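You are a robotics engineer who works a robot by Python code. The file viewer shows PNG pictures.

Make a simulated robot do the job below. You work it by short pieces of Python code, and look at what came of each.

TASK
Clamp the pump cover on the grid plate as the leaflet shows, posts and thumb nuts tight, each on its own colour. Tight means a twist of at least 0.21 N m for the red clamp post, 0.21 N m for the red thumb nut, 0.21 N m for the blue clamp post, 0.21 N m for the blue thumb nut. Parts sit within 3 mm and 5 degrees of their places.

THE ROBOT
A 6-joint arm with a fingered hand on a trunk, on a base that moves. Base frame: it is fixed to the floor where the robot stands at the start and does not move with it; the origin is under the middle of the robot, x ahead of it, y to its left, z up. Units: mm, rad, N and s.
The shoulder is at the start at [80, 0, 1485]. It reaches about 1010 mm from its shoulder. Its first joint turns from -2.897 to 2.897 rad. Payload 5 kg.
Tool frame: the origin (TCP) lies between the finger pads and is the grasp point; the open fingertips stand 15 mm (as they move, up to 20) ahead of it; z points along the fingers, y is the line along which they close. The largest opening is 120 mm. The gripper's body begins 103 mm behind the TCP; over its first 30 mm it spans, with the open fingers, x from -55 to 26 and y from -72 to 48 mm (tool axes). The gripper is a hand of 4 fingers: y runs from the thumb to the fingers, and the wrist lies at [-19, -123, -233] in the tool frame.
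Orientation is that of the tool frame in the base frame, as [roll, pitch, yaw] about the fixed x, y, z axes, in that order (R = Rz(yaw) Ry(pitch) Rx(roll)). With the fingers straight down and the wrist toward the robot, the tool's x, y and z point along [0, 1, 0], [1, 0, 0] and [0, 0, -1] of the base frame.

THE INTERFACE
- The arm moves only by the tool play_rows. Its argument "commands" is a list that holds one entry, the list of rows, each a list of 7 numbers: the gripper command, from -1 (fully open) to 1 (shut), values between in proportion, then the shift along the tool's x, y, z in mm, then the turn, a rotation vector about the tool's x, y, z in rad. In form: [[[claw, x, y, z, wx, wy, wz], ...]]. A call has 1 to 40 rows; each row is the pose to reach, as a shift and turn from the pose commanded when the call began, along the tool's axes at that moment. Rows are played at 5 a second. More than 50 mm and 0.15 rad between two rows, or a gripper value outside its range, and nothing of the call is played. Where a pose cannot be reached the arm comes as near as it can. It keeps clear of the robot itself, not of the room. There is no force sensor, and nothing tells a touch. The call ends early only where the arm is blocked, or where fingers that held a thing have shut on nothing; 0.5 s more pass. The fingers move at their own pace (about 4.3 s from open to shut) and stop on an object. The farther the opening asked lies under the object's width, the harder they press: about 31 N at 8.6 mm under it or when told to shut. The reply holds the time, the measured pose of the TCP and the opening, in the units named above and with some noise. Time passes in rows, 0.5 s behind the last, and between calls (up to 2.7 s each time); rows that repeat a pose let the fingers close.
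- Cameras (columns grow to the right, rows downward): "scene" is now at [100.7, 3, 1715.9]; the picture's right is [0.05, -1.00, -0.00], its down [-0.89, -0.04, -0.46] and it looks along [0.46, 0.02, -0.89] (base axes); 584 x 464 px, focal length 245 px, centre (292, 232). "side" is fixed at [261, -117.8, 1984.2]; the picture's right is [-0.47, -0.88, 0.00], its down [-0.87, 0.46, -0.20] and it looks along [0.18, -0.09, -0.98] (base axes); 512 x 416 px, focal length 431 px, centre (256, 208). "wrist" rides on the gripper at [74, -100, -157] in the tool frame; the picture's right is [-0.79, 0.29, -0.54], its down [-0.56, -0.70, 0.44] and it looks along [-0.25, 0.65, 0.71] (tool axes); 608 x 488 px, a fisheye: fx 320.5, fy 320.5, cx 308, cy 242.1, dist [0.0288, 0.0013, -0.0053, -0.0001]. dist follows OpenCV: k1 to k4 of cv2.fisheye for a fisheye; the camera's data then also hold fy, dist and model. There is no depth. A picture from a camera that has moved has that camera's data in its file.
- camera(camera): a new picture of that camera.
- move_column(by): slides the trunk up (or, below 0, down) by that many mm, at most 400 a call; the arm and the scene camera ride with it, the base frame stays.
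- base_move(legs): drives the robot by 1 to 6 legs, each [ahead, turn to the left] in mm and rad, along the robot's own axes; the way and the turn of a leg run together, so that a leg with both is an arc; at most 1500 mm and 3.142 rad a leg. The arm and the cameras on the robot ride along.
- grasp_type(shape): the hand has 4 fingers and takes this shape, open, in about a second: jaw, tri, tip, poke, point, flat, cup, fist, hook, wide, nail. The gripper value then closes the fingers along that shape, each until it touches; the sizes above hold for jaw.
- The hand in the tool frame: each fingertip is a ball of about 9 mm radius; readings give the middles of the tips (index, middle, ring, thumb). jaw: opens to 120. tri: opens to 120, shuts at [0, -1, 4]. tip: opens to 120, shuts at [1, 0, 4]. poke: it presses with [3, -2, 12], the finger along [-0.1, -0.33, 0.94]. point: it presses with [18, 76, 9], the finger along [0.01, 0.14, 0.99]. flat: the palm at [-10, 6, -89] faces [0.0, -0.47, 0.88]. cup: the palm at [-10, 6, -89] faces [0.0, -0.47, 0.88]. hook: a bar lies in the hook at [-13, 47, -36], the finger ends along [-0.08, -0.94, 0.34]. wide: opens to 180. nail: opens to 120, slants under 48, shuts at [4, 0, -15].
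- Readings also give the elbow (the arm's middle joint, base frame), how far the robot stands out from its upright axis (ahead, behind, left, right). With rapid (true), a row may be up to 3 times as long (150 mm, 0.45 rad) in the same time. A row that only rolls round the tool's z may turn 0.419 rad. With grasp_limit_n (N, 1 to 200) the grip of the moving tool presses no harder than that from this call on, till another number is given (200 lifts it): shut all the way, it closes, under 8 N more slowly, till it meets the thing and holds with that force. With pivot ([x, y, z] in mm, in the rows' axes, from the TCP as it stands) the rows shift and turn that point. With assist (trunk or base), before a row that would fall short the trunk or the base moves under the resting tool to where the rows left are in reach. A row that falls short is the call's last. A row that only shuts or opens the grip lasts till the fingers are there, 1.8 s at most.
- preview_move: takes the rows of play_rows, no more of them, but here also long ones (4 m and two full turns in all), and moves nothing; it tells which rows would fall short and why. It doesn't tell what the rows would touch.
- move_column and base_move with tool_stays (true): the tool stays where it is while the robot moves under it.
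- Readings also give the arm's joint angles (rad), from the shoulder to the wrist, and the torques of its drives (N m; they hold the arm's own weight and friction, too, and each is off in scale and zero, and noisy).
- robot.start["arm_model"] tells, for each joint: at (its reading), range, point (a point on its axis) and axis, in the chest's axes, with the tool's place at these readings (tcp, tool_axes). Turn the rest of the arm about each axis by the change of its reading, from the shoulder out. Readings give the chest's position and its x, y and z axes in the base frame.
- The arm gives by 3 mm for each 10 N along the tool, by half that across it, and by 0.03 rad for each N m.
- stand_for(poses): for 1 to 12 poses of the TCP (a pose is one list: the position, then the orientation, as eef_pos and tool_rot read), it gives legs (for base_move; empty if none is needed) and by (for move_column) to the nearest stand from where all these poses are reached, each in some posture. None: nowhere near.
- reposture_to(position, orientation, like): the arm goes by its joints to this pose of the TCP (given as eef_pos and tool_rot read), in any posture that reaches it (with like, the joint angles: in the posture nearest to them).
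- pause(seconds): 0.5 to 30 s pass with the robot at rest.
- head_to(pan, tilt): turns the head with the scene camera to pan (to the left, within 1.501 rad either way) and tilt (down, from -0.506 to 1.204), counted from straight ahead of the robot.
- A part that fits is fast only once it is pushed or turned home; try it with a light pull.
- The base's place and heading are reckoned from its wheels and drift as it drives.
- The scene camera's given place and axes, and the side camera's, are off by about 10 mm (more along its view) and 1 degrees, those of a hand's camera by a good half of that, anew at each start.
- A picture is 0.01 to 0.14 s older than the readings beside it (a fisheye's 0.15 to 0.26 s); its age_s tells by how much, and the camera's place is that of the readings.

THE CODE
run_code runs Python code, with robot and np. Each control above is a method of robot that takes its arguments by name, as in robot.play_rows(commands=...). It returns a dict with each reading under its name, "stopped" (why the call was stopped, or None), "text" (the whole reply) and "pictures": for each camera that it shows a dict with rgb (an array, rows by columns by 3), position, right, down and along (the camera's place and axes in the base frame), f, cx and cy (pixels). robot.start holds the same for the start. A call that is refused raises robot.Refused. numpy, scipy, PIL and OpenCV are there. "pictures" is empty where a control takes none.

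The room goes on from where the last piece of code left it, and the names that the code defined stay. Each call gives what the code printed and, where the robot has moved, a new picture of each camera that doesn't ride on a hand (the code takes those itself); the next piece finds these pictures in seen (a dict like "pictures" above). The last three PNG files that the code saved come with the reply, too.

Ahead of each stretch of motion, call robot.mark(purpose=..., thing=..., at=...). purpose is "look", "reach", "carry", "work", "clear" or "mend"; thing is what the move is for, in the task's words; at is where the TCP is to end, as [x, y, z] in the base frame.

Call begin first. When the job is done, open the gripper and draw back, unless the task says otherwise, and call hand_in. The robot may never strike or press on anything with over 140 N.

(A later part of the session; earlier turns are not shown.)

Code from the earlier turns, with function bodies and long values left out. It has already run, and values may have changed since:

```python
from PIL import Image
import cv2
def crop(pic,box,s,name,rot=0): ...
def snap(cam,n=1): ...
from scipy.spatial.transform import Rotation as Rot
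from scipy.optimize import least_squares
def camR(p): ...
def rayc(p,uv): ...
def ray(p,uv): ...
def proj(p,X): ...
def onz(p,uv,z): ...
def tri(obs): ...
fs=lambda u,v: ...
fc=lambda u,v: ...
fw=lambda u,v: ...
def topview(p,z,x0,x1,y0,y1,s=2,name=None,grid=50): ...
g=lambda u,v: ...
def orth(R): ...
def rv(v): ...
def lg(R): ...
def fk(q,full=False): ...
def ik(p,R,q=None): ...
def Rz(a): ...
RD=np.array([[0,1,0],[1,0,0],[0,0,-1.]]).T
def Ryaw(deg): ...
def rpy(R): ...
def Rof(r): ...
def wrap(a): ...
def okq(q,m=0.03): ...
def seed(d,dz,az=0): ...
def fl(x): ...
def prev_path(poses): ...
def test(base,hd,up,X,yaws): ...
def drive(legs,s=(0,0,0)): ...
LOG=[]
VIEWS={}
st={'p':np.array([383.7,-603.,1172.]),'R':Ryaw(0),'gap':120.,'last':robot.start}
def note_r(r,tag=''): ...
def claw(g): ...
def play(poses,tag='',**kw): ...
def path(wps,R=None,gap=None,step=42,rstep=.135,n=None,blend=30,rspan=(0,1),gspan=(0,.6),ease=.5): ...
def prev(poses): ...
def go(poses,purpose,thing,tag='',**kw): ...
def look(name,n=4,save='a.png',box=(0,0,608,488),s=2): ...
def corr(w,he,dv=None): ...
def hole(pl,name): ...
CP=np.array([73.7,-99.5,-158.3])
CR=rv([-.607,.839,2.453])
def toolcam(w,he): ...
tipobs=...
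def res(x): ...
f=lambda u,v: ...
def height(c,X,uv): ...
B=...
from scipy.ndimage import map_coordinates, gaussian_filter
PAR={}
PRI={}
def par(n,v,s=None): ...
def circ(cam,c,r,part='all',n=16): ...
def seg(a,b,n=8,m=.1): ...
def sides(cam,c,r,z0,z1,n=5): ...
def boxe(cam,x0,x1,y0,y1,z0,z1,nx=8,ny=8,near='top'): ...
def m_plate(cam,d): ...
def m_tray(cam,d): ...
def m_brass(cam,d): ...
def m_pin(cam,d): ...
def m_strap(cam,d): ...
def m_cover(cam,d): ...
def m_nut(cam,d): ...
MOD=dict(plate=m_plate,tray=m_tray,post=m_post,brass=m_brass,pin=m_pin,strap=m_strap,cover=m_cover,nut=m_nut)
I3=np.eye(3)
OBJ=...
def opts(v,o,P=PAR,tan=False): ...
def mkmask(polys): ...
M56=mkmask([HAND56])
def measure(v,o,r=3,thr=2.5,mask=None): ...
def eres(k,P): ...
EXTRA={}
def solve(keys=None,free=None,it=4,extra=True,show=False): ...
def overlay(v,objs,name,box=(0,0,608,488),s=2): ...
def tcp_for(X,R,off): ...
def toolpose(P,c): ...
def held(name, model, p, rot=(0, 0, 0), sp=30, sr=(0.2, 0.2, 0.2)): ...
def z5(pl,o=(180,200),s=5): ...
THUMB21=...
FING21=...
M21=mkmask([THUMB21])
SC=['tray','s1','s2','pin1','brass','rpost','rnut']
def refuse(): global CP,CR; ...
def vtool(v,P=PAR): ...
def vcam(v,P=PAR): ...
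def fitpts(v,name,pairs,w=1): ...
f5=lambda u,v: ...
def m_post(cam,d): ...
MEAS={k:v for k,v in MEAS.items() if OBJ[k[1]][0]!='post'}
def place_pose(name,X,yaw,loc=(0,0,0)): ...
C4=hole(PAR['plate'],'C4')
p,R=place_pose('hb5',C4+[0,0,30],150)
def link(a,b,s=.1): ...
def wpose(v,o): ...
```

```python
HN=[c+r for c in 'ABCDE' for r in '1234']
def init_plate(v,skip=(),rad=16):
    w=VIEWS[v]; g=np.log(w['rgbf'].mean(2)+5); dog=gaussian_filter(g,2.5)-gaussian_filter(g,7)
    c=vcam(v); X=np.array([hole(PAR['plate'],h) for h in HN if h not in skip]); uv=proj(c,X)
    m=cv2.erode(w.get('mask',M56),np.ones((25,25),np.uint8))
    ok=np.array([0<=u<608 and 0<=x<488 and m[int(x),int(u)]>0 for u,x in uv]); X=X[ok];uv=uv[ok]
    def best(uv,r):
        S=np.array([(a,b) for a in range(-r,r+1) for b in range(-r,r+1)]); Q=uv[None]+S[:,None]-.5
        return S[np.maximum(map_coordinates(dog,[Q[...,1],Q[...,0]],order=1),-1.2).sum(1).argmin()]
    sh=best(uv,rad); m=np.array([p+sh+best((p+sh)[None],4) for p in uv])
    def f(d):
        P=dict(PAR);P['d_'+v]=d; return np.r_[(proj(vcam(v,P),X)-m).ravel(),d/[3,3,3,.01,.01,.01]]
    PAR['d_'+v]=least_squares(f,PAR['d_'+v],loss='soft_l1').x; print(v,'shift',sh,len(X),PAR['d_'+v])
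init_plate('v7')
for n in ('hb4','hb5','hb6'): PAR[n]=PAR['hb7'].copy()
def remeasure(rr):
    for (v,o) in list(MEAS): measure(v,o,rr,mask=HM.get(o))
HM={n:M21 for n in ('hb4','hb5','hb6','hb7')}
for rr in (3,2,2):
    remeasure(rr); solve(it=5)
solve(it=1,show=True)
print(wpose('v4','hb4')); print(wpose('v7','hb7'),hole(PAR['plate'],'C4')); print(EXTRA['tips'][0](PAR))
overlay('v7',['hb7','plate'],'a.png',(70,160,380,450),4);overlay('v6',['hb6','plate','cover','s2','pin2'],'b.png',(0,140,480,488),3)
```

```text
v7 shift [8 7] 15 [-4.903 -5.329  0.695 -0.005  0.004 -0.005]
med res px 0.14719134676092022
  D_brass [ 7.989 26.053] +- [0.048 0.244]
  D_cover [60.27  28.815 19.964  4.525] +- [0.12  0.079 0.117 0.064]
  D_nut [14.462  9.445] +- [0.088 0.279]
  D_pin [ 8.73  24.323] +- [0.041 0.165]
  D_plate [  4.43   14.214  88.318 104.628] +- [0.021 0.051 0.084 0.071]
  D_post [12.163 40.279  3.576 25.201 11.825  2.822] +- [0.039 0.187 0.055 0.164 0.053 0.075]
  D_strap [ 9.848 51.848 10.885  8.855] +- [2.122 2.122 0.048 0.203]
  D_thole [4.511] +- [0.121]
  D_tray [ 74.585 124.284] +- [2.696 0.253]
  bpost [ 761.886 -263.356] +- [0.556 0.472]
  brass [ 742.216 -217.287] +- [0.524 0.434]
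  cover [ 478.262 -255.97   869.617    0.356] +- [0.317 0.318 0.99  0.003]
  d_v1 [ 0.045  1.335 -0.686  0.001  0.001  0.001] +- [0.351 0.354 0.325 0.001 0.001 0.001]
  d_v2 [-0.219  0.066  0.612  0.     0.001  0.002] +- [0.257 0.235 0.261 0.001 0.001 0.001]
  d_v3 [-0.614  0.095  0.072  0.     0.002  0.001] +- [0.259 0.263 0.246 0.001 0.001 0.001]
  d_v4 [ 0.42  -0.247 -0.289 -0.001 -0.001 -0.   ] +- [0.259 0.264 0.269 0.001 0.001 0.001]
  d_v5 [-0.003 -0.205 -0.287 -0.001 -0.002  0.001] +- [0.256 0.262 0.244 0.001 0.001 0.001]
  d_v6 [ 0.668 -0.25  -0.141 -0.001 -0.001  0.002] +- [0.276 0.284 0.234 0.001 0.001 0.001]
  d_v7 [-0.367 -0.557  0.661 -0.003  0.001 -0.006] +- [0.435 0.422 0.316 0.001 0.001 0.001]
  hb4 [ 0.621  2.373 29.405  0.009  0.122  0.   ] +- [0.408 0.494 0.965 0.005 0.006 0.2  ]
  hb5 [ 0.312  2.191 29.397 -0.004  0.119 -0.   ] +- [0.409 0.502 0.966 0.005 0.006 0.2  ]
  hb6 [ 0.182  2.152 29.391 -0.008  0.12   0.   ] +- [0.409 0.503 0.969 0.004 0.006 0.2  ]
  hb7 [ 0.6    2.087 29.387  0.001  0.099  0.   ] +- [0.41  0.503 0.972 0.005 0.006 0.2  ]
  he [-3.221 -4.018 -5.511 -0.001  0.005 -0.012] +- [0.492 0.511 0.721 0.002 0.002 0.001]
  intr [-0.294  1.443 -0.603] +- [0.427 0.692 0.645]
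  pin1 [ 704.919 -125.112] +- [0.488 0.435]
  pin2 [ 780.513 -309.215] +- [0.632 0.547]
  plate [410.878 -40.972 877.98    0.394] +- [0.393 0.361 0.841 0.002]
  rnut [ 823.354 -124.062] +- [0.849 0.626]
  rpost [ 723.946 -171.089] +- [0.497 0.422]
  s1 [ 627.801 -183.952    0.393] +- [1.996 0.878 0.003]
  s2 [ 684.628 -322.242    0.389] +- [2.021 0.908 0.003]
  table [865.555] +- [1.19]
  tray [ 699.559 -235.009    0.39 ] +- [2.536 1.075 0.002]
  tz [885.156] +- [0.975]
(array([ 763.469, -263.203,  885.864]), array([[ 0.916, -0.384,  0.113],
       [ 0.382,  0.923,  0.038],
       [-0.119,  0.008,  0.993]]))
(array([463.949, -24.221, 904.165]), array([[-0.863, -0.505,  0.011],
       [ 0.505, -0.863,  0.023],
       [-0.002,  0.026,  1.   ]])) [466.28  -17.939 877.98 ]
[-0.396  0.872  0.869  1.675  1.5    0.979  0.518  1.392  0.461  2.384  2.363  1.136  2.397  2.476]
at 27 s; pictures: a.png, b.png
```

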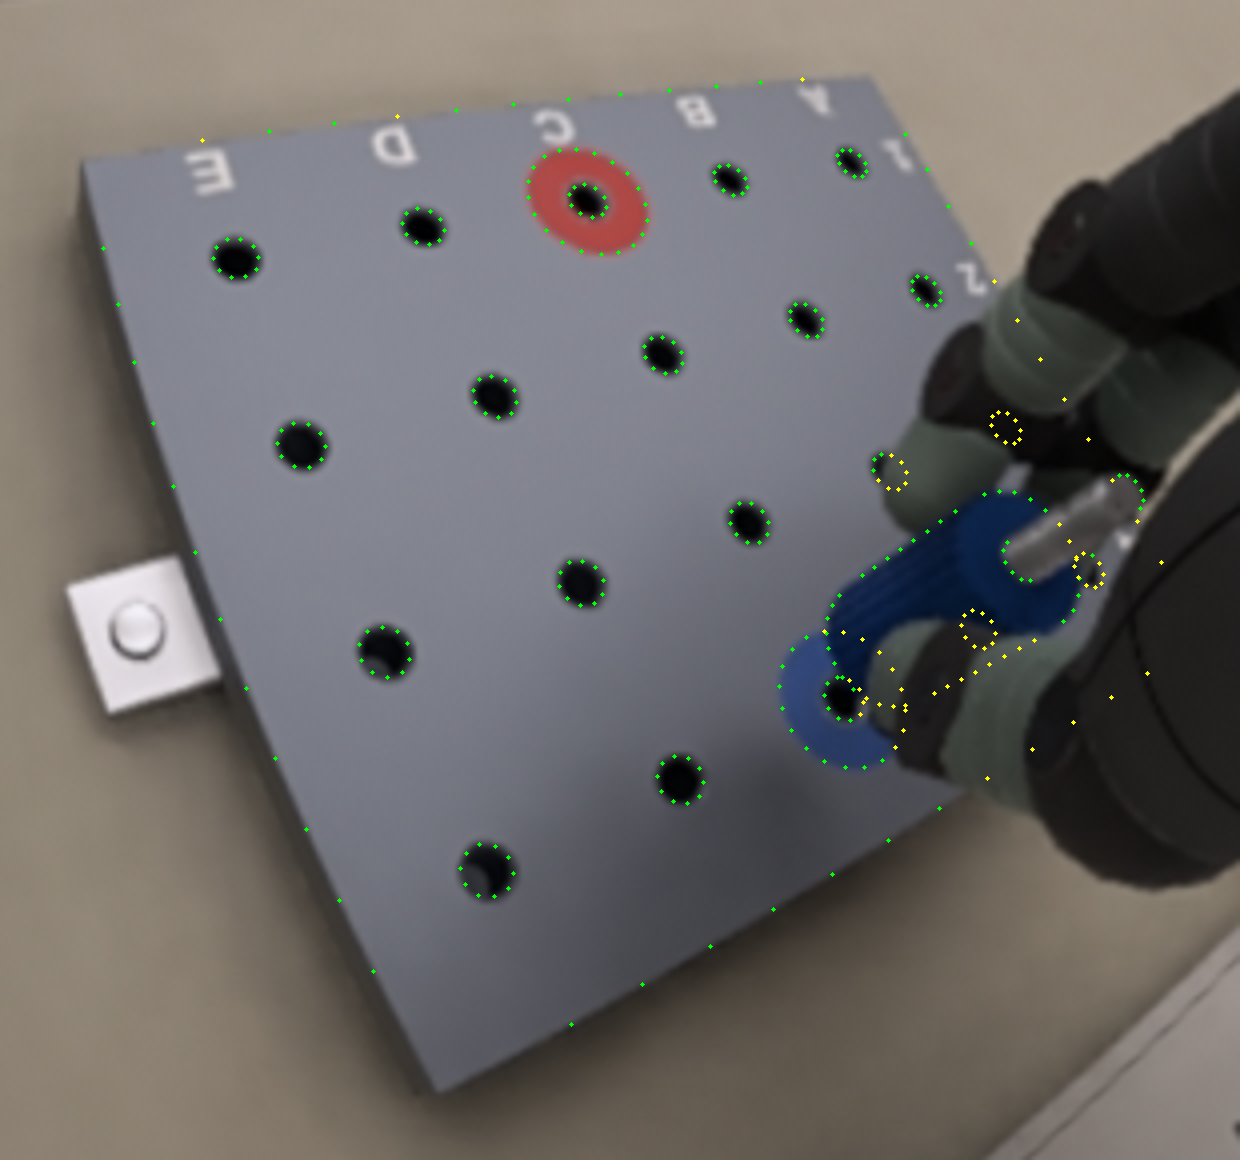

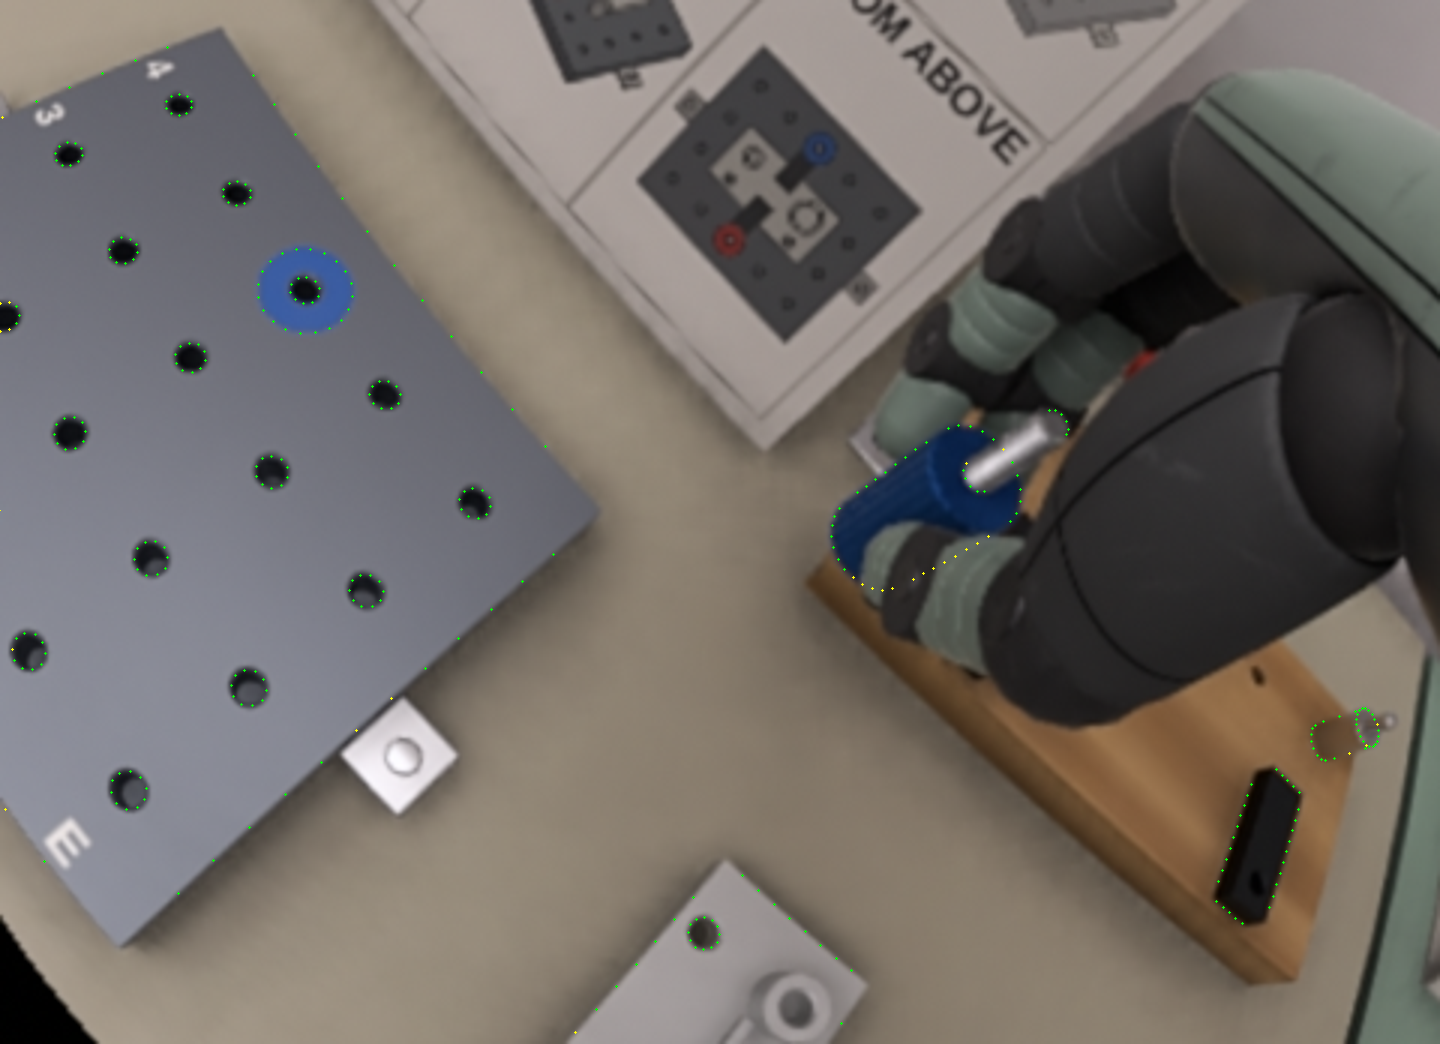

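```python
CH_p=np.mean([l['chest position'] for l in LOG[3:]],0); CH_R=orth(np.mean([l['chest axes'] for l in LOG[3:]],0).T)
print([ (l['chest position'],l['chest axes'][2]) for l in LOG[3:]])
def kinJ(q):
    p,R,pts,axs=fk(np.array(q),True)
    pts=np.vstack([pts,pts[1],pts[1]]); axs=np.vstack([axs,[1,0,0],[0,1,0]])
    return np.vstack([CH_R@np.cross(axs,p-pts).T,CH_R@axs.T])
par('dq',[0]*8,[1e-5,.008,.008,.008,.008,.008,.002,.002])
def vtool(v,P=PAR):
    w=VIEWS[v]
    if 'tp' not in w:
        R2=camR(w)@CR.T; p2=w['position']-R2@CP
        w['tp']=(p2+w['eef'])/2; w['tR']=Rot.from_matrix([R2,w['Rt']]).mean().as_matrix(); w['J']=kinJ(w['q'])
    if 'd_'+v not in P: par('d_'+v,[0]*6,[.45,.45,.45,.0015,.0015,.0015])
    d=P['d_'+v]+w['J']@P['intr'][3:]; return w['tp']+d[:3],rv(d[3:])@w['tR']
i0=PAR['intr'].copy(); par('intr',[0]*11,[1,1,1,1e-5,.008,.008,.008,.008,.008,.002,.002]); PAR['intr'][:3]=i0
EXTRA['tips']=(lambda P:np.concatenate([(proj(toolcam(VIEWS['v1'],P['he']),t)+P['intr'][1:3]-np.array(uv)/2)/1.5 for t,uv in tipobs]),['he','intr'])
EXTRA['seat4']=(lambda P:np.r_[(OBJ['hb4'][2](P,vcam('v4',P))[0]-np.r_[P['bpost'],P['tz']]-[.5,.2,1.4])/[.3,.3,.6],(P['hb4'][2]-P['hb5'][2])/.1],['hb4','hb5','tz','d_v4','bpost','intr'])
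refuse(); solve(it=5); remeasure(2); solve(it=4,show=True); print(PAR['intr'][3:]*1000)
print(wpose('v4','hb4')); print(wpose('v7','hb7'),hole(PAR['plate'],'C4')); print(EXTRA['tips'][0](PAR))
```

```text
[([124.3, -471.9, 1528.9], [0.0007, -0.0021, 1.0]), ([125.7, -469.2, 1529.2], [0.0004, -0.0002, 1.0]), ([126.1, -468.9, 1529.2], [0.0007, 0.0, 1.0]), ([124.6, -467.7, 1529.4], [0.0, 0.0, 1.0]), ([125.1, -467.8, 1529.3], [0.0004, 0.0, 1.0]), ([124.6, -467.8, 1529.3], [0.0, 0.0, 1.0]), ([124.9, -467.3, 1529.3], [0.0002, 0.0003, 1.0])]
med res px 0.14644453399989144
  D_brass [ 7.976 26.05 ] +- [0.049 0.245]
  D_cover [60.211 28.816 19.96   4.525] +- [0.122 0.08  0.117 0.064]
  D_nut [14.444  9.412] +- [0.089 0.28 ]
  D_pin [ 8.712 24.298] +- [0.042 0.166]
  D_plate [  4.435  14.225  88.3   104.634] +- [0.021 0.051 0.084 0.072]
  D_post [12.138 40.209  3.55  25.172 11.802  2.817] +- [0.041 0.19  0.056 0.167 0.055 0.077]
  D_strap [ 9.798 51.797 10.863  8.925] +- [2.122 2.122 0.049 0.203]
  D_thole [4.554] +- [0.123]
  D_tray [ 65.604 124.142] +- [3.77  0.286]
  bpost [ 762.203 -265.001] +- [1.238 0.848]
  brass [ 742.538 -218.964] +- [1.235 0.811]
  cover [ 478.976 -257.364  867.912    0.355] +- [1.079 0.835 1.4   0.003]
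  d_v1 [-0.509  0.985 -1.092  0.001  0.001 -0.001] +- [0.394 0.366 0.366 0.001 0.001 0.001]
  d_v2 [-0.463 -0.064  0.567  0.     0.001  0.001] +- [0.27  0.242 0.272 0.001 0.001 0.001]
  d_v3 [-0.536  0.107 -0.017  0.     0.001  0.001] +- [0.26  0.263 0.263 0.001 0.001 0.001]
  d_v4 [ 0.817 -0.034 -0.251 -0.001 -0.001 -0.   ] +- [0.294 0.276 0.288 0.001 0.001 0.001]
  d_v5 [ 0.058 -0.195 -0.368 -0.001 -0.002  0.001] +- [0.257 0.261 0.258 0.001 0.001 0.001]
  d_v6 [ 0.734 -0.093  0.346 -0.    -0.002  0.002] +- [0.289 0.285 0.351 0.001 0.001 0.001]
  d_v7 [-0.232 -0.517  0.664 -0.001  0.    -0.004] +- [0.436 0.421 0.388 0.001 0.001 0.001]
  hb4 [ 0.693  1.026 28.265  0.005  0.12   0.   ] +- [0.524 0.554 0.997 0.006 0.006 0.2  ]
  hb5 [ 0.365  0.901 28.27  -0.009  0.115 -0.   ] +- [0.529 0.568 0.998 0.006 0.006 0.2  ]
  hb6 [ 0.224  0.869 28.271 -0.013  0.117  0.   ] +- [0.529 0.569 1.001 0.006 0.007 0.2  ]
  hb7 [ 0.629  0.784 28.272 -0.005  0.096  0.   ] +- [0.531 0.569 1.004 0.006 0.006 0.2  ]
  he [-3.329 -3.479 -5.968 -0.002  0.005 -0.014] +- [0.538 0.721 0.781 0.003 0.002 0.005]
  intr [-0.507  1.203 -0.152  0.     0.001 -0.01   0.002  0.007  0.001 -0.001  0.003] +- [0.48  0.711 0.649 0.    0.003 0.003 0.002 0.002 0.005 0.002 0.001]
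  pin1 [ 705.375 -126.935] +- [1.232 0.807]
  pin2 [ 780.762 -310.881] +- [1.278 0.918]
  plate [412.012 -42.215 875.662   0.392] +- [1.198 0.863 1.348 0.002]
  rnut [ 823.667 -126.009] +- [1.466 0.915]
  rpost [ 724.338 -172.82 ] +- [1.226 0.796]
  s1 [ 628.305 -185.578    0.392] +- [2.27  1.127 0.003]
  s2 [ 684.943 -323.837    0.389] +- [2.264 1.172 0.003]
  table [863.656] +- [1.691]
  tray [ 708.162 -233.402    0.39 ] +- [3.801 1.678 0.002]
  tz [883.442] +- [1.457]
[  0.      1.391 -10.186   1.636   7.041   0.792  -0.731   2.904]
(array([ 763.269, -264.82 ,  884.855]), array([[ 0.917, -0.383,  0.11 ],
       [ 0.381,  0.924,  0.042],
       [-0.117,  0.004,  0.993]]))
(array([465.499, -26.076, 902.59 ]), array([[-0.862, -0.507,  0.012],
       [ 0.508, -0.861,  0.019],
       [ 0.001,  0.023,  1.   ]])) [467.47  -19.315 875.662]
[-0.431  0.271  0.783  1.096  1.46   0.471  0.437  0.9    0.341  1.907  2.269  0.211  2.317  1.64 ]
at 27 s; pictures: none, as the robot has not moved
```

```python
w=look('v7b',save=None); w['mask']=VIEWS['v7']['mask']; print(w['age_s'],w['position'],VIEWS['v7']['position'],[VIEWS[v]['age_s'] for v in VIEWS])
a=VIEWS['v7']['rgbf'].mean(2);b=w['rgbf'].mean(2)
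for sl in [np.s_[180:400,90:260],np.s_[0:100,60:320],np.s_[20:160,330:520]]:
    print(cv2.phaseCorrelate(gaussian_filter(a[sl],1),gaussian_filter(b[sl],1),cv2.createHanningWindow(a[sl].shape[::-1],cv2.CV_64F)))
vcam('v7b'); PAR['d_v7b']=PAR['d_v7'].copy(); PRI['d_v7b'][1][:]*=5
for i in range(2): measure('v7b','plate',3); solve([('v7b','plate')],['d_v7b'],extra=False)
print(vtool('v7b')[0],vtool('v7')[0],lg(vtool('v7b')[1]@vtool('v7')[1].T))
```

```text
v7b cam in read [  73.502  -99.997 -158.286] [-0.604  0.837  2.455] in cmd [  73.128  -99.679 -155.562] [-0.607  0.835  2.454]
0.207 [ 533.3 -143.2 1082.1] [ 533.3 -143.2 1082.1] [0.196, 0.21, 0.208, 0.204, 0.201, 0.18, 0.207, 0.207]
((-0.009311413068957108, 0.4908171410566098), 1.0002600131015114)
((0.015202168895115165, -0.014278235426260721), 0.982927780437986)
((-0.012876725218958995, 0.008067333969862034), 1.004516770589548)
[469.268 -26.748 930.831] [469.235 -26.646 930.627] [-0.    -0.001 -0.001]
at 27 s; pictures: none, as the robot has not moved
```

```python
MEAS.pop(('v7b','plate')); VIEWS.pop('v7b')
PRI['d_v1'][1][:]=[2,2,2,.004,.004,.004]
for v in ('v2','v3','v5','v6'): PRI['d_'+v][1][:]=[.7,.7,.7,.002,.002,.002]
PRI['d_v7'][1][:]=[.7,.7,.7,.002,.002,.005]
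for v in ('v6','v7'):
    MEAS.pop((v,'hb'+v[1])); measure(v,'hb5',2,mask=M21)
EXTRA.pop('lhb5hb6');EXTRA.pop('lhb6hb7')
solve(it=4,show=['he','intr','hb5','plate','d_v7'])
def servo(v,name,X,loc=(0,0,0),level=True,dyaw=0):
    # new commanded pose that brings the held part's local point to X, upright
    pt,Rt=vtool(v); po,Ro=wpose(v,name); x=po+Ro@np.array(loc,float)
    dR=Rz(dyaw)@(rv(np.cross(Ro[:,2],[0,0,1])) if level else I3)
    pn=np.array(X)+dR@(pt-x); w=VIEWS[v]
    print('part at',x,'to go',np.array(X)-x,'axis',Ro[:,2])
    return w['cmd_p']+pn-pt,dR@w['cmd_R']
def soft(wps,R=None,gap=None,**k):
    # path whose last row is a tiny one, so that the arm is at rest for the picture
    ps=path(wps,R,gap,**k); p,Rr,g=ps[-1]; p0,R0,g0=ps[-2] if len(ps)>1 else (st['p'],st['R'],st['gap'])
    return ps[:-1]+[(p+(p0-p)*.08,rv(lg(R0@Rr.T)*.08)@Rr,g),(p,Rr,g)]
C4=hole(PAR['plate'],'C4')
p,R=servo('v7','hb5',C4+[0,0,15])
go(soft([p],R,n=2),'carry','blue clamp post','near')
look('v8',save=None)['mask']=VIEWS['v6']['mask']
init_plate('v8',['C4'])
for rr in (3,2): measure('v8','plate',rr); measure('v8','hb5',2,mask=M21); solve(it=3,show=['he','intr','hb5','plate','d_v7','d_v8'] if rr==2 else False)
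C4=hole(PAR['plate'],'C4'); servo('v8','hb5',C4,(0,0,-10))
overlay('v8',['hb5','plate'],'a.png',(180,230,380,400),6)
```

```text
med res px 0.14593523927615845
  d_v7 [-0.254 -0.825  0.688 -0.001 -0.001 -0.01 ] +- [0.665 0.632 0.555 0.002 0.002 0.002]
  hb5 [-0.273  0.744 28.447 -0.009  0.113 -0.   ] +- [0.609 0.654 1.108 0.005 0.005 0.2  ]
  he [-3.158 -3.065 -5.489 -0.005  0.007 -0.012] +- [0.579 0.758 0.896 0.003 0.003 0.006]
  intr [-0.7    1.196  0.702  0.    -0.    -0.006 -0.001  0.004  0.    -0.001  0.001] +- [0.525 0.723 0.701 0.    0.004 0.004 0.002 0.004 0.006 0.002 0.002]
  plate [411.937 -41.294 875.952   0.387] +- [1.449 1.062 1.765 0.002]
part at [465.665 -25.31  903.065] to go [  1.843   6.641 -12.113] axis [-0.007  0.024  1.   ]
near t 27.4 pos [472.3 -19.5 921.7] err [ 1.424  0.192 -1.55 ] rerr [-9. -5. -1.] gap 20.1 stop None
    tips [[12.2, 18.3, 3.4], [-10.5, 19.4, 3.5], [-32.8, -5.1, -76.8], [0.5, -15.7, 1.4]] tq [-0.41, 18.59, 2.76, 7.39, 1.48, -0.74, -0.34]
v8 cam in read [  74.069 -100.05  -157.677] [-0.611  0.838  2.454] in cmd [  72.486  -99.85  -157.547] [-0.602  0.829  2.46 ]
v8 shift [1 0] 15 [-0.163  0.866 -0.551  0.001  0.002  0.003]
med res px 0.15493923058222958
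  d_v7 [ 0.081 -0.517  0.993 -0.001 -0.001 -0.011] +- [0.377 0.376 0.372 0.002 0.002 0.001]
  d_v8 [-0.177 -0.165 -0.262  0.001  0.     0.   ] +- [0.376 0.369 0.354 0.001 0.001 0.001]
  hb5 [-0.209  0.853 28.457 -0.011  0.107 -0.   ] +- [0.568 0.607 1.062 0.005 0.005 0.2  ]
  he [-3.359 -3.233 -5.305 -0.006  0.007 -0.012] +- [0.518 0.69  0.803 0.003 0.002 0.005]
  intr [-0.646  1.17   0.814  0.    -0.001 -0.005 -0.     0.004  0.001 -0.     0.001] +- [0.488 0.709 0.657 0.    0.004 0.004 0.002 0.003 0.005 0.002 0.001]
  plate [411.829 -40.769 876.171   0.386] +- [1.283 0.87  1.596 0.002]
part at [468.511 -18.749 881.132] to go [-1.089  0.553 -4.96 ] axis [0.003 0.002 1.   ]
at 27 s; pictures: scene, side, a.png
```

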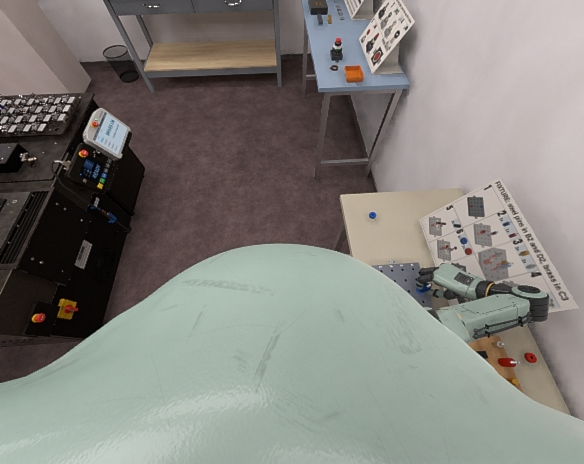

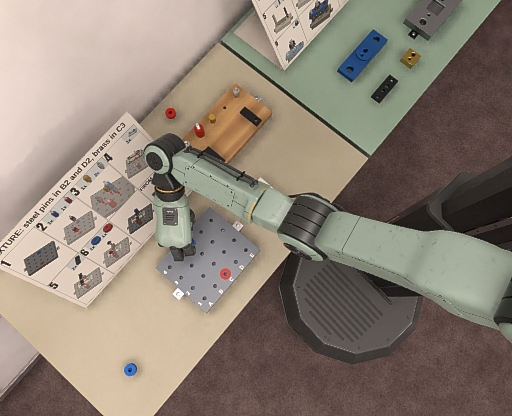

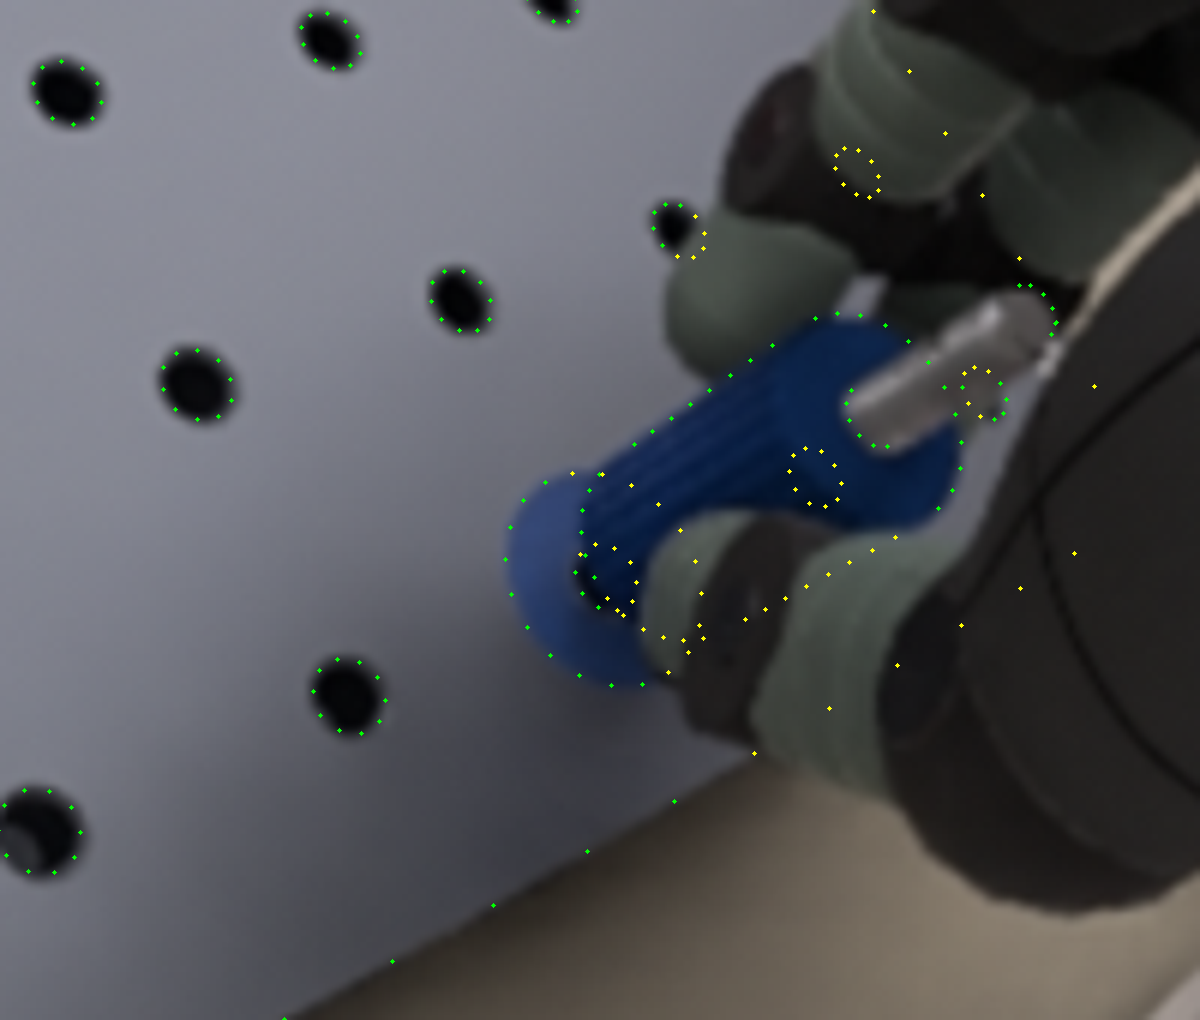

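```python
def check(v,name,frm,hmask,smask,skip=(),objs=('plate',),sp=(3,3,.5),sr=(.1,.1,.1),rs=(4,3,2),box=(180,230,380,400),s=6,save='a.png',init=True):
    look(v,save=None)['mask']=smask
    vtool(v); PRI['d_'+v][1][:]=[.7,.7,.7,.003,.003,.004]
    if init: init_plate(v,skip,rad=8)
    if name:
        held(name,OBJ[frm][0],PAR[frm][:3],PAR[frm][3:],sr=sr); PRI[name][1][:3]=sp; HM[name]=hmask
    os_=list(objs)+([name] if name else [])
    for rr in rs:
        for o in objs: measure(v,o,min(rr,3))
        if name: measure(v,name,rr,mask=hmask)
        solve([(v,o) for o in os_],['d_'+v,name],extra=False)
    print('d',PAR['d_'+v],'true-cmd',vtool(v)[0]-st['p'],lg(vtool(v)[1]@st['R'].T))
    if name: print(name,PAR[name],'world',wpose(v,name)[0],wpose(v,name)[1][:,2])
    overlay(v,os_,save,box,s)
p,R=servo('v8','hb5',C4+[0,0,13],level=False)
ps=[(p+[0,0,-d],R,0) for d in (0,2,4.5,7,9,9.3)]
go(ps,'carry','blue clamp post','ins')
check('v9','hb9','hb5',M21,VIEWS['v6']['mask'],['C4']); print(C4)
```

```text
part at [468.539 -18.728 891.132] to go [-1.118  0.532 -1.96 ] axis [0.003 0.002 1.   ]
ins t 28.6 pos [469.7 -19.9 912.7] err [-0.058 -0.74   0.71 ] rerr [ 1. -4. -3.] gap 20.1 stop None
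    tips [[12.2, 18.3, 3.4], [-10.5, 19.4, 3.5], [-32.8, -5.1, -76.8], [0.5, -15.7, 1.4]] tq [-1.55, 17.64, 3.0, 5.34, 1.72, -0.14, -0.49]
v9 cam in read [  73.541 -101.727 -158.358] [-0.609  0.838  2.454] in cmd [  74.927 -101.322 -159.174] [-0.613  0.834  2.456]
v9 shift [-1 -1] 14 [ 0.798  2.347  0.399 -0.007 -0.001  0.004]
d [ 0.817  0.802  0.538 -0.007 -0.003  0.002] true-cmd [ 1.464 -1.164 -0.675] [-0.009 -0.005 -0.005]
hb9 [ 0.077  0.406 28.305 -0.009  0.113 -0.   ] world [468.045 -18.94  883.219] [-0.003  0.005  1.   ]
[467.421 -18.196 876.171]
at 29 s; pictures: scene, side, a.png
```

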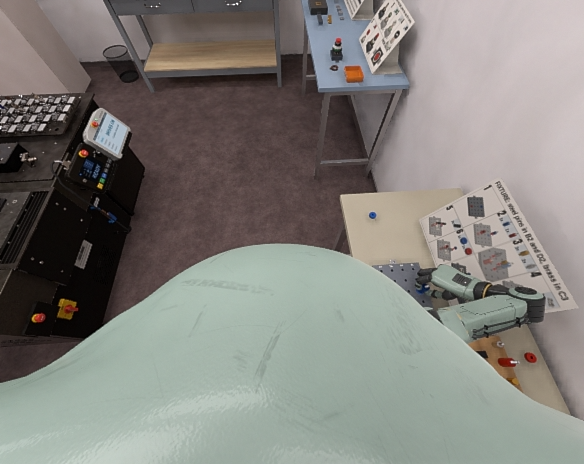

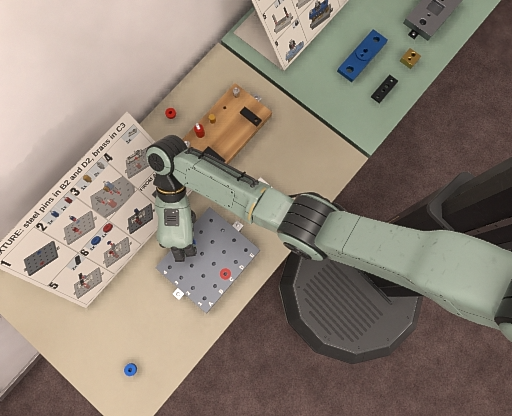

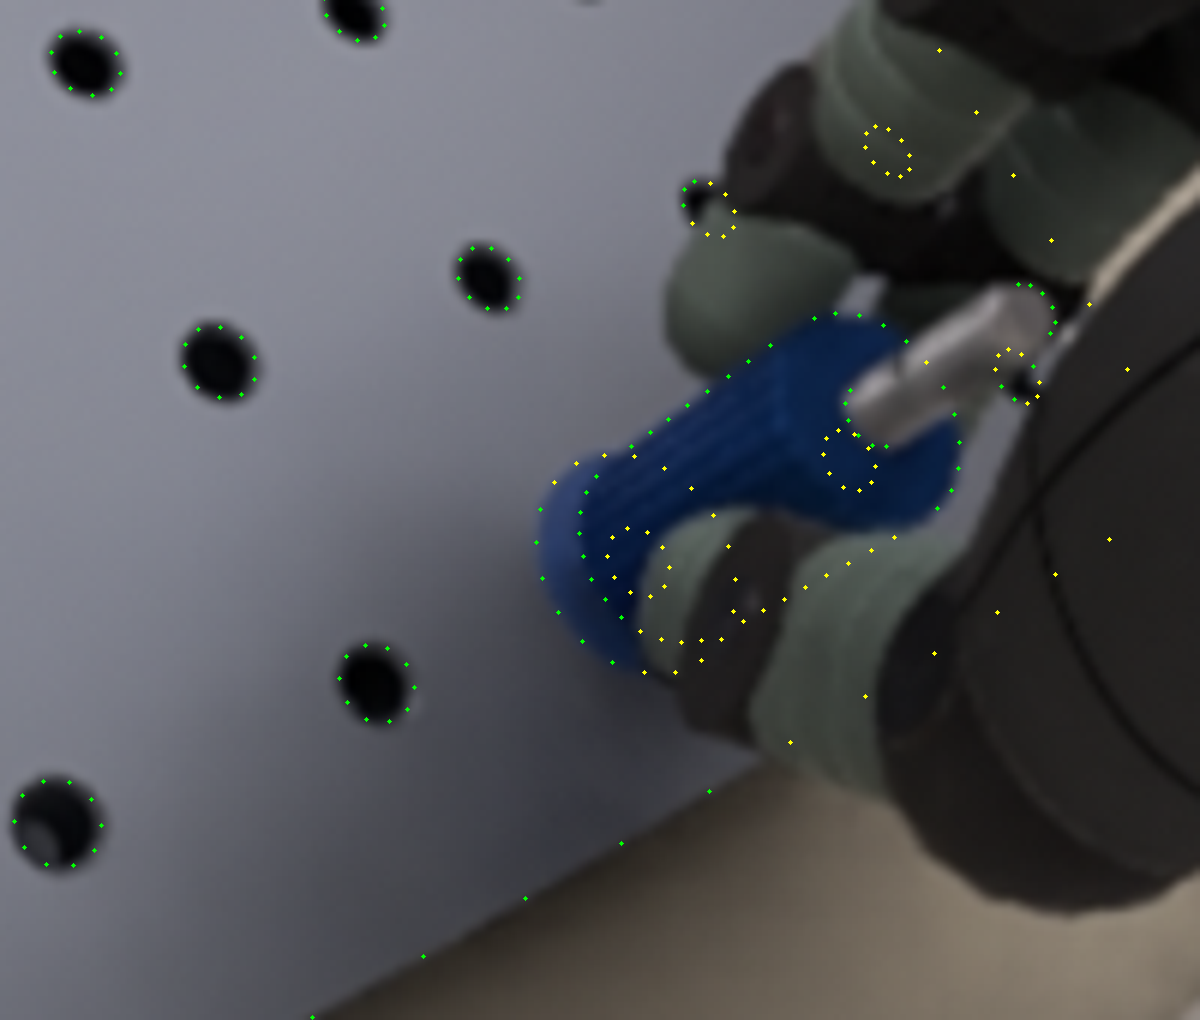

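```python
c1,c2,c6=vcam('v1'),vcam('v2'),vcam('v6')
h=lambda u,v:np.array([u,v])/2
LBR=tri([(c1,h(373,521)),(c2,h(186,491)),(c6,h(511,580))]); LTR=tri([(c1,h(634,180)),(c6,h(943,174))]); LBL=tri([(c1,h(17,220)),(c6,h(127,118))]); print(LBR,LTR,LBL)
LBR,LTR,LBL=LBR[0],LTR[0],LBL[0]
ex=(LBR-LBL)/np.linalg.norm(LBR-LBL); ex=np.array([np.sin(.388),-np.cos(.388),0]); ey=(LBR-LTR)/np.linalg.norm(LBR-LTR)
def leaf(v,x0,x1,y0,y1,s):
    X=LTR+np.arange(x0,x1,1/s)[None,:,None]*ex+np.arange(y0,y1,1/s)[:,None,None]*ey; uv=(proj(vcam(v),X)-.5).astype(np.float32)
    im=VIEWS[v]['rgbf']; im=im+1.2*(im-gaussian_filter(im,(1.2,1.2,0)))
    return np.clip(cv2.remap(im.astype(np.float32),uv[...,0],uv[...,1],cv2.INTER_CUBIC)*1.4,0,255).astype(np.uint8)
Image.fromarray(leaf('v1',-330,-90,20,170,6)).save('a.png'); Image.fromarray(leaf('v6',-230,0,20,320,5)).save('b.png')
crop(VIEWS['v5'],(255,285,325,355),14,'c.png')
```

```text
(array([603.699, -96.983, 862.668]), [array([ 0.5, -0.1]), array([-0.3,  0.2]), array([-0.5, -0.1])]) (array([ 737.161,  -43.036, 1123.872]), [array([-0.3, -0.3]), array([0.4, 0.5])]) (array([445.472, 298.484, 858.837]), [array([-0.1,  0. ]), array([ 0.1, -0. ])])
at 29 s; pictures: a.png, b.png, c.png
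```

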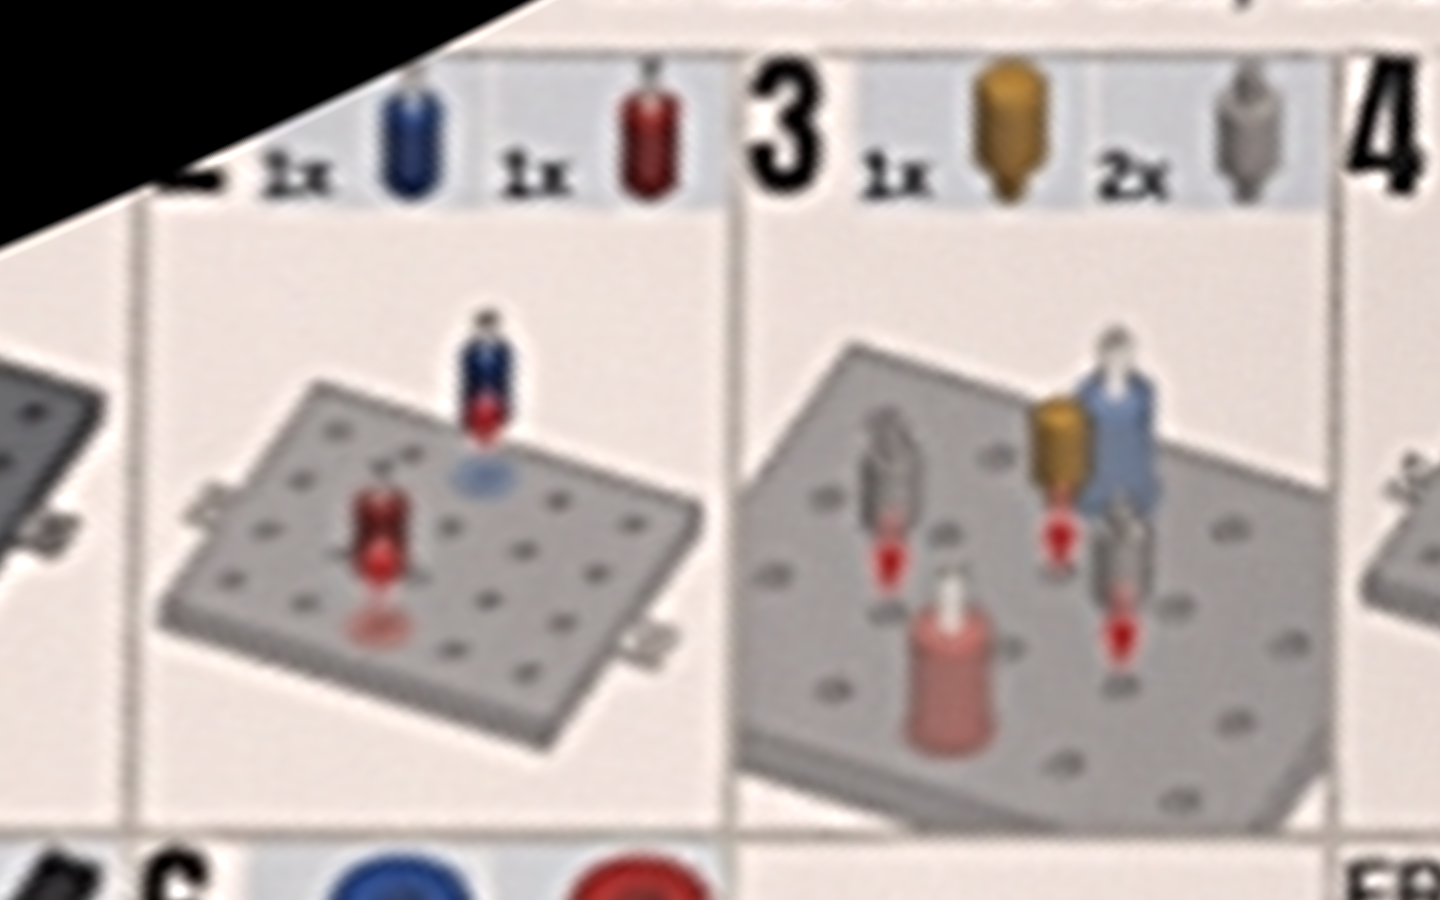

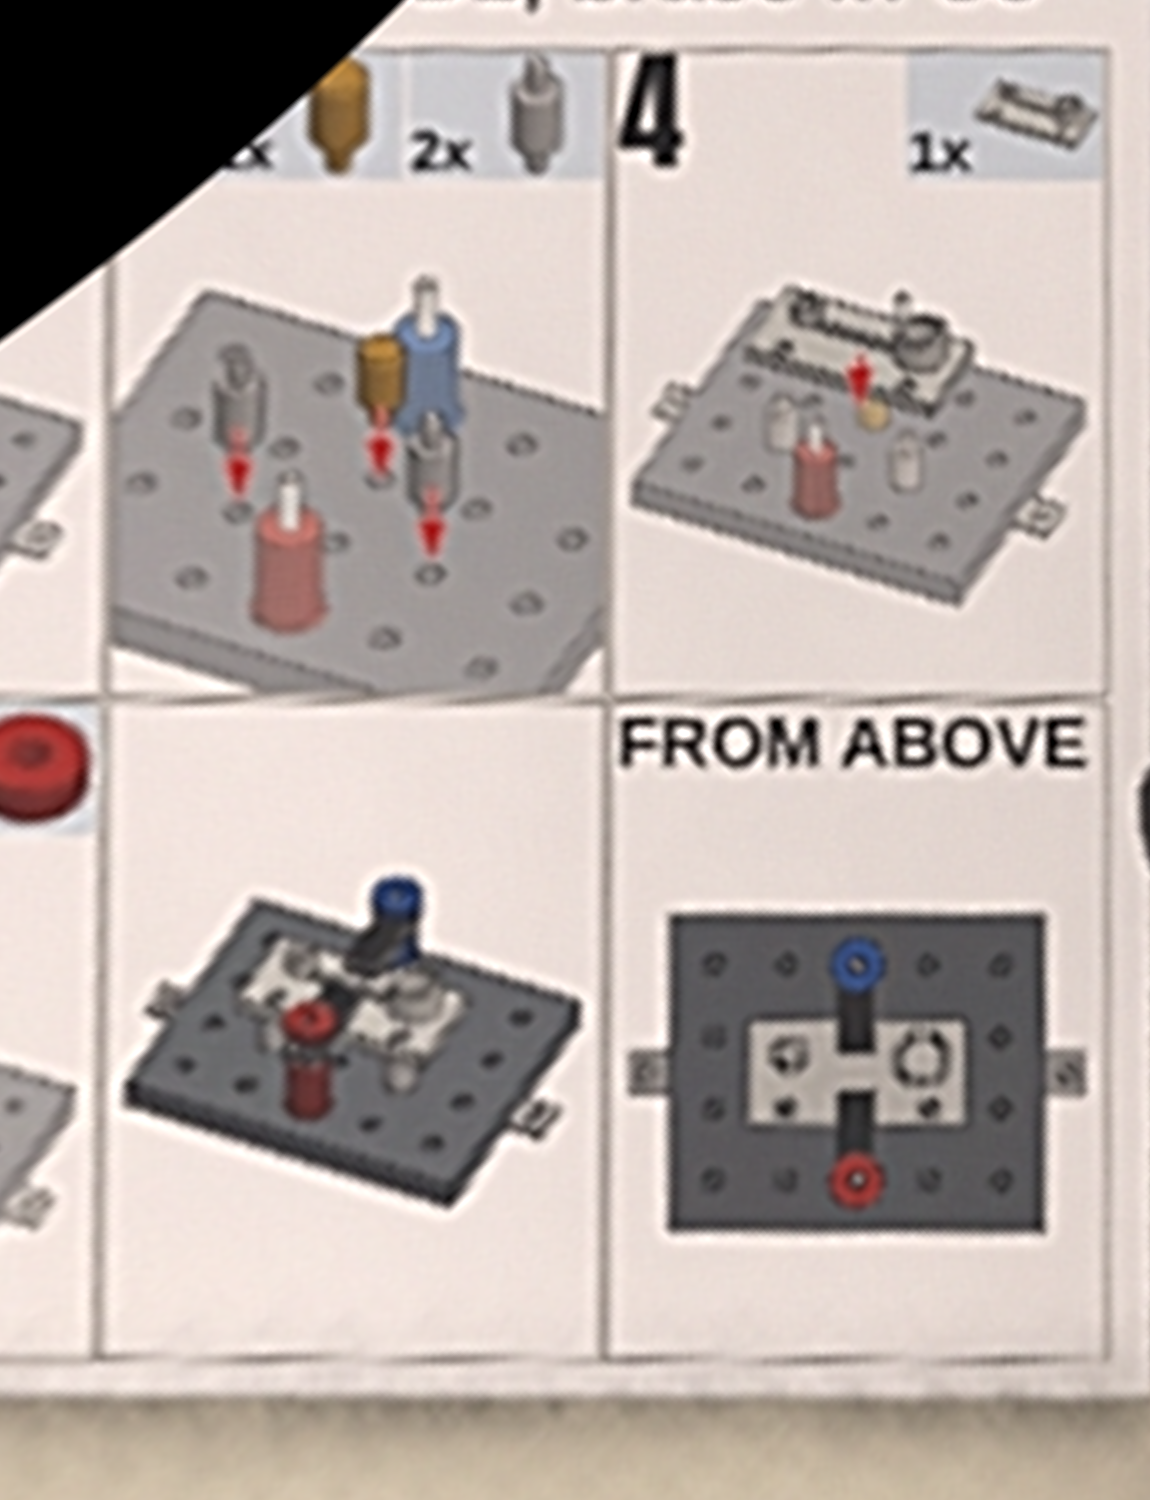

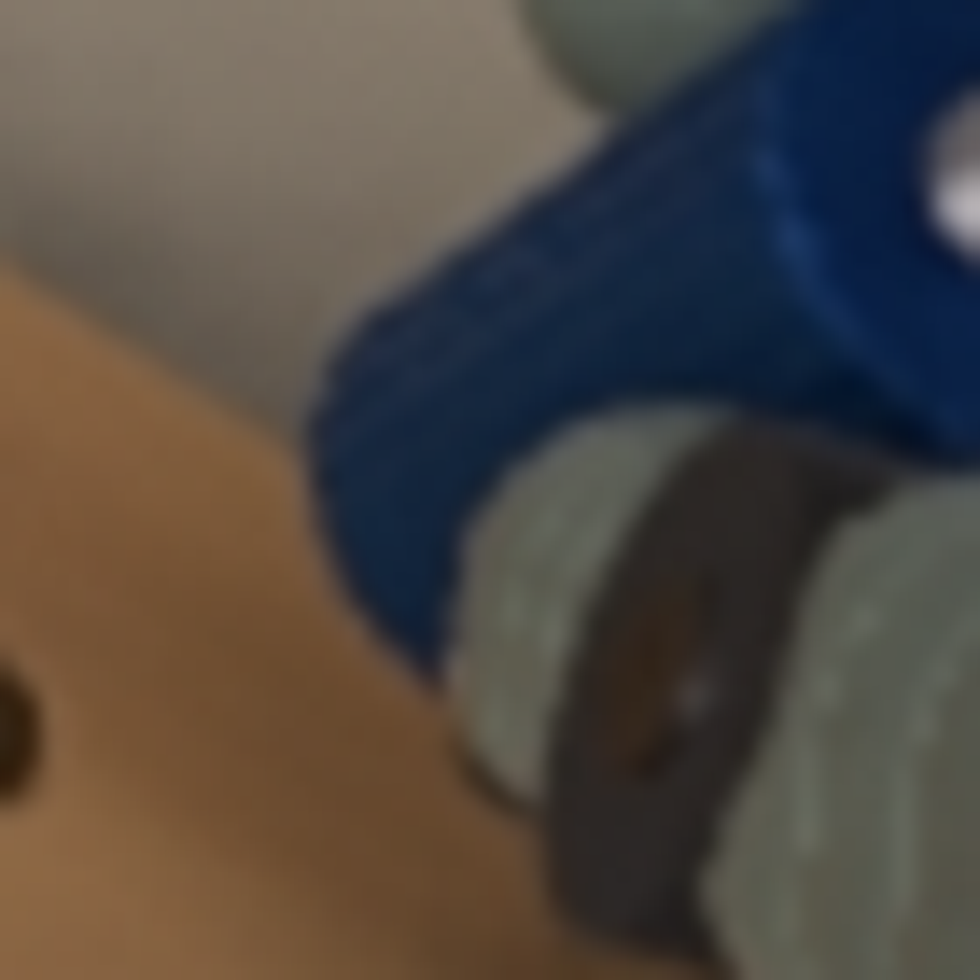

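```python
def twist(ax,deg,shift=(0,0,0),gap=None,rstep=.14,ease=.3,gspan=(0,.3),early=(0,0,0)):
    n=int(np.ceil((1+ease*.5)*abs(np.radians(deg))/rstep)); ax=np.array([ax[0],ax[1],0.]); out=[]; gap=st['gap'] if gap is None else gap
    for i in range(1,n+1):
        t=i/n; u=(1-ease)*t+ease*t*t*(3-2*t); Q=Rz(np.radians(deg)*u); fg=np.clip((t-gspan[0])/(gspan[1]-gspan[0]),0,1)
        out.append((ax+Q@(st['p']-ax)+u*np.array(shift,float)+min(1,i/2)*np.array(early,float),Q@st['R'],st['gap']+(gap-st['gap'])*fg))
    return out
def settle(ps):
    p,Rr,g=ps[-1]; p0,R0,g0=ps[-2]
    return ps[:-1]+[(p+(p0-p)*.08,rv(lg(R0@Rr.T)*.08)@Rr,g),(p,Rr,g)]
def yaw_now(): return np.degrees(np.arctan2(st['R'][1,1],st['R'][0,1]))
print(vtool('v8')[0]-VIEWS['v8']['cmd_p'])
ax=st['p']+st['R']@PAR['hb5'][:3]
go(settle(twist(ax,-90,early=(-.4,.5,0))),'work','blue clamp post','tw1')
check('v10','hb10','hb5',M21,VIEWS['v6']['mask'],['C4']); print(C4,st['last']['text'])
```

```text
[ 1.15  -0.846 -3.92 ]
tw1 t 31.6 pos [463.7 -21.2 911.5] err [ 0.02 -1.05 -0.49] rerr [-3.  1.  5.] gap 20.2 stop None
    tips [[12.2, 18.3, 3.4], [-10.5, 19.4, 3.5], [-32.8, -5.1, -76.8], [0.5, -15.7, 1.4]] tq [0.01, 8.79, 1.42, 8.88, 0.92, 0.9, -0.43]
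v10 cam in read [  72.884  -98.993 -159.917] [-0.607  0.839  2.453] in cmd [  71.867  -99.828 -159.824] [-0.603  0.836  2.45 ]
v10 shift [-2 -1] 16 [ 1.128 -0.071  1.317 -0.001 -0.005  0.022]
d [ 1.403  0.749  0.587 -0.001  0.001  0.029] true-cmd [ 1.99  -1.256 -1.264] [-0.005  0.003  0.033]
hb10 [-0.018  0.405 28.712  0.002  0.121 -0.   ] world [467.196 -18.18  882.233] [0.013 0.006 1.   ]
[467.421 -18.196 876.171] t: 31.6
eef_pos: [463.7, -21.2, 911.5]
tool_rot: [3.028, -0.006, 2.624]
finger_gap: 20.2
shape: tri
fingertips: [[12.2, 18.3, 3.4], [-10.5, 19.4, 3.5], [-32.8, -5.1, -76.8], [0.5, -15.7, 1.4]]
joint angles: [1.189, 0.009, 0.0, 1.695, 0.33, -1.014, -0.476]
joint torques: [0.01, 8.79, 1.42, 8.88, 0.92, 0.9, -0.43]
elbow: [138.8, -367.1, 1122.0]
joints allow a turn about the tool's z of: [3.142, -2.618]
trunk travel left (down, up): [-809.0, 31.0]
robot x, y, heading: [123.1, -469.8, 1.832]
stands out: [395.0, 296.0, 338.0, 507.0]
chest position: [122.9, -469.5, 1529.7]
chest axes: [[-0.2628, 0.9649, 0.0004], [-0.9649, -0.2628, -0.0006], [-0.0004, -0.0006, 1.0]]
head pan, tilt: [0.047, 1.091]
at 32 s; pictures: scene, side, a.png
```

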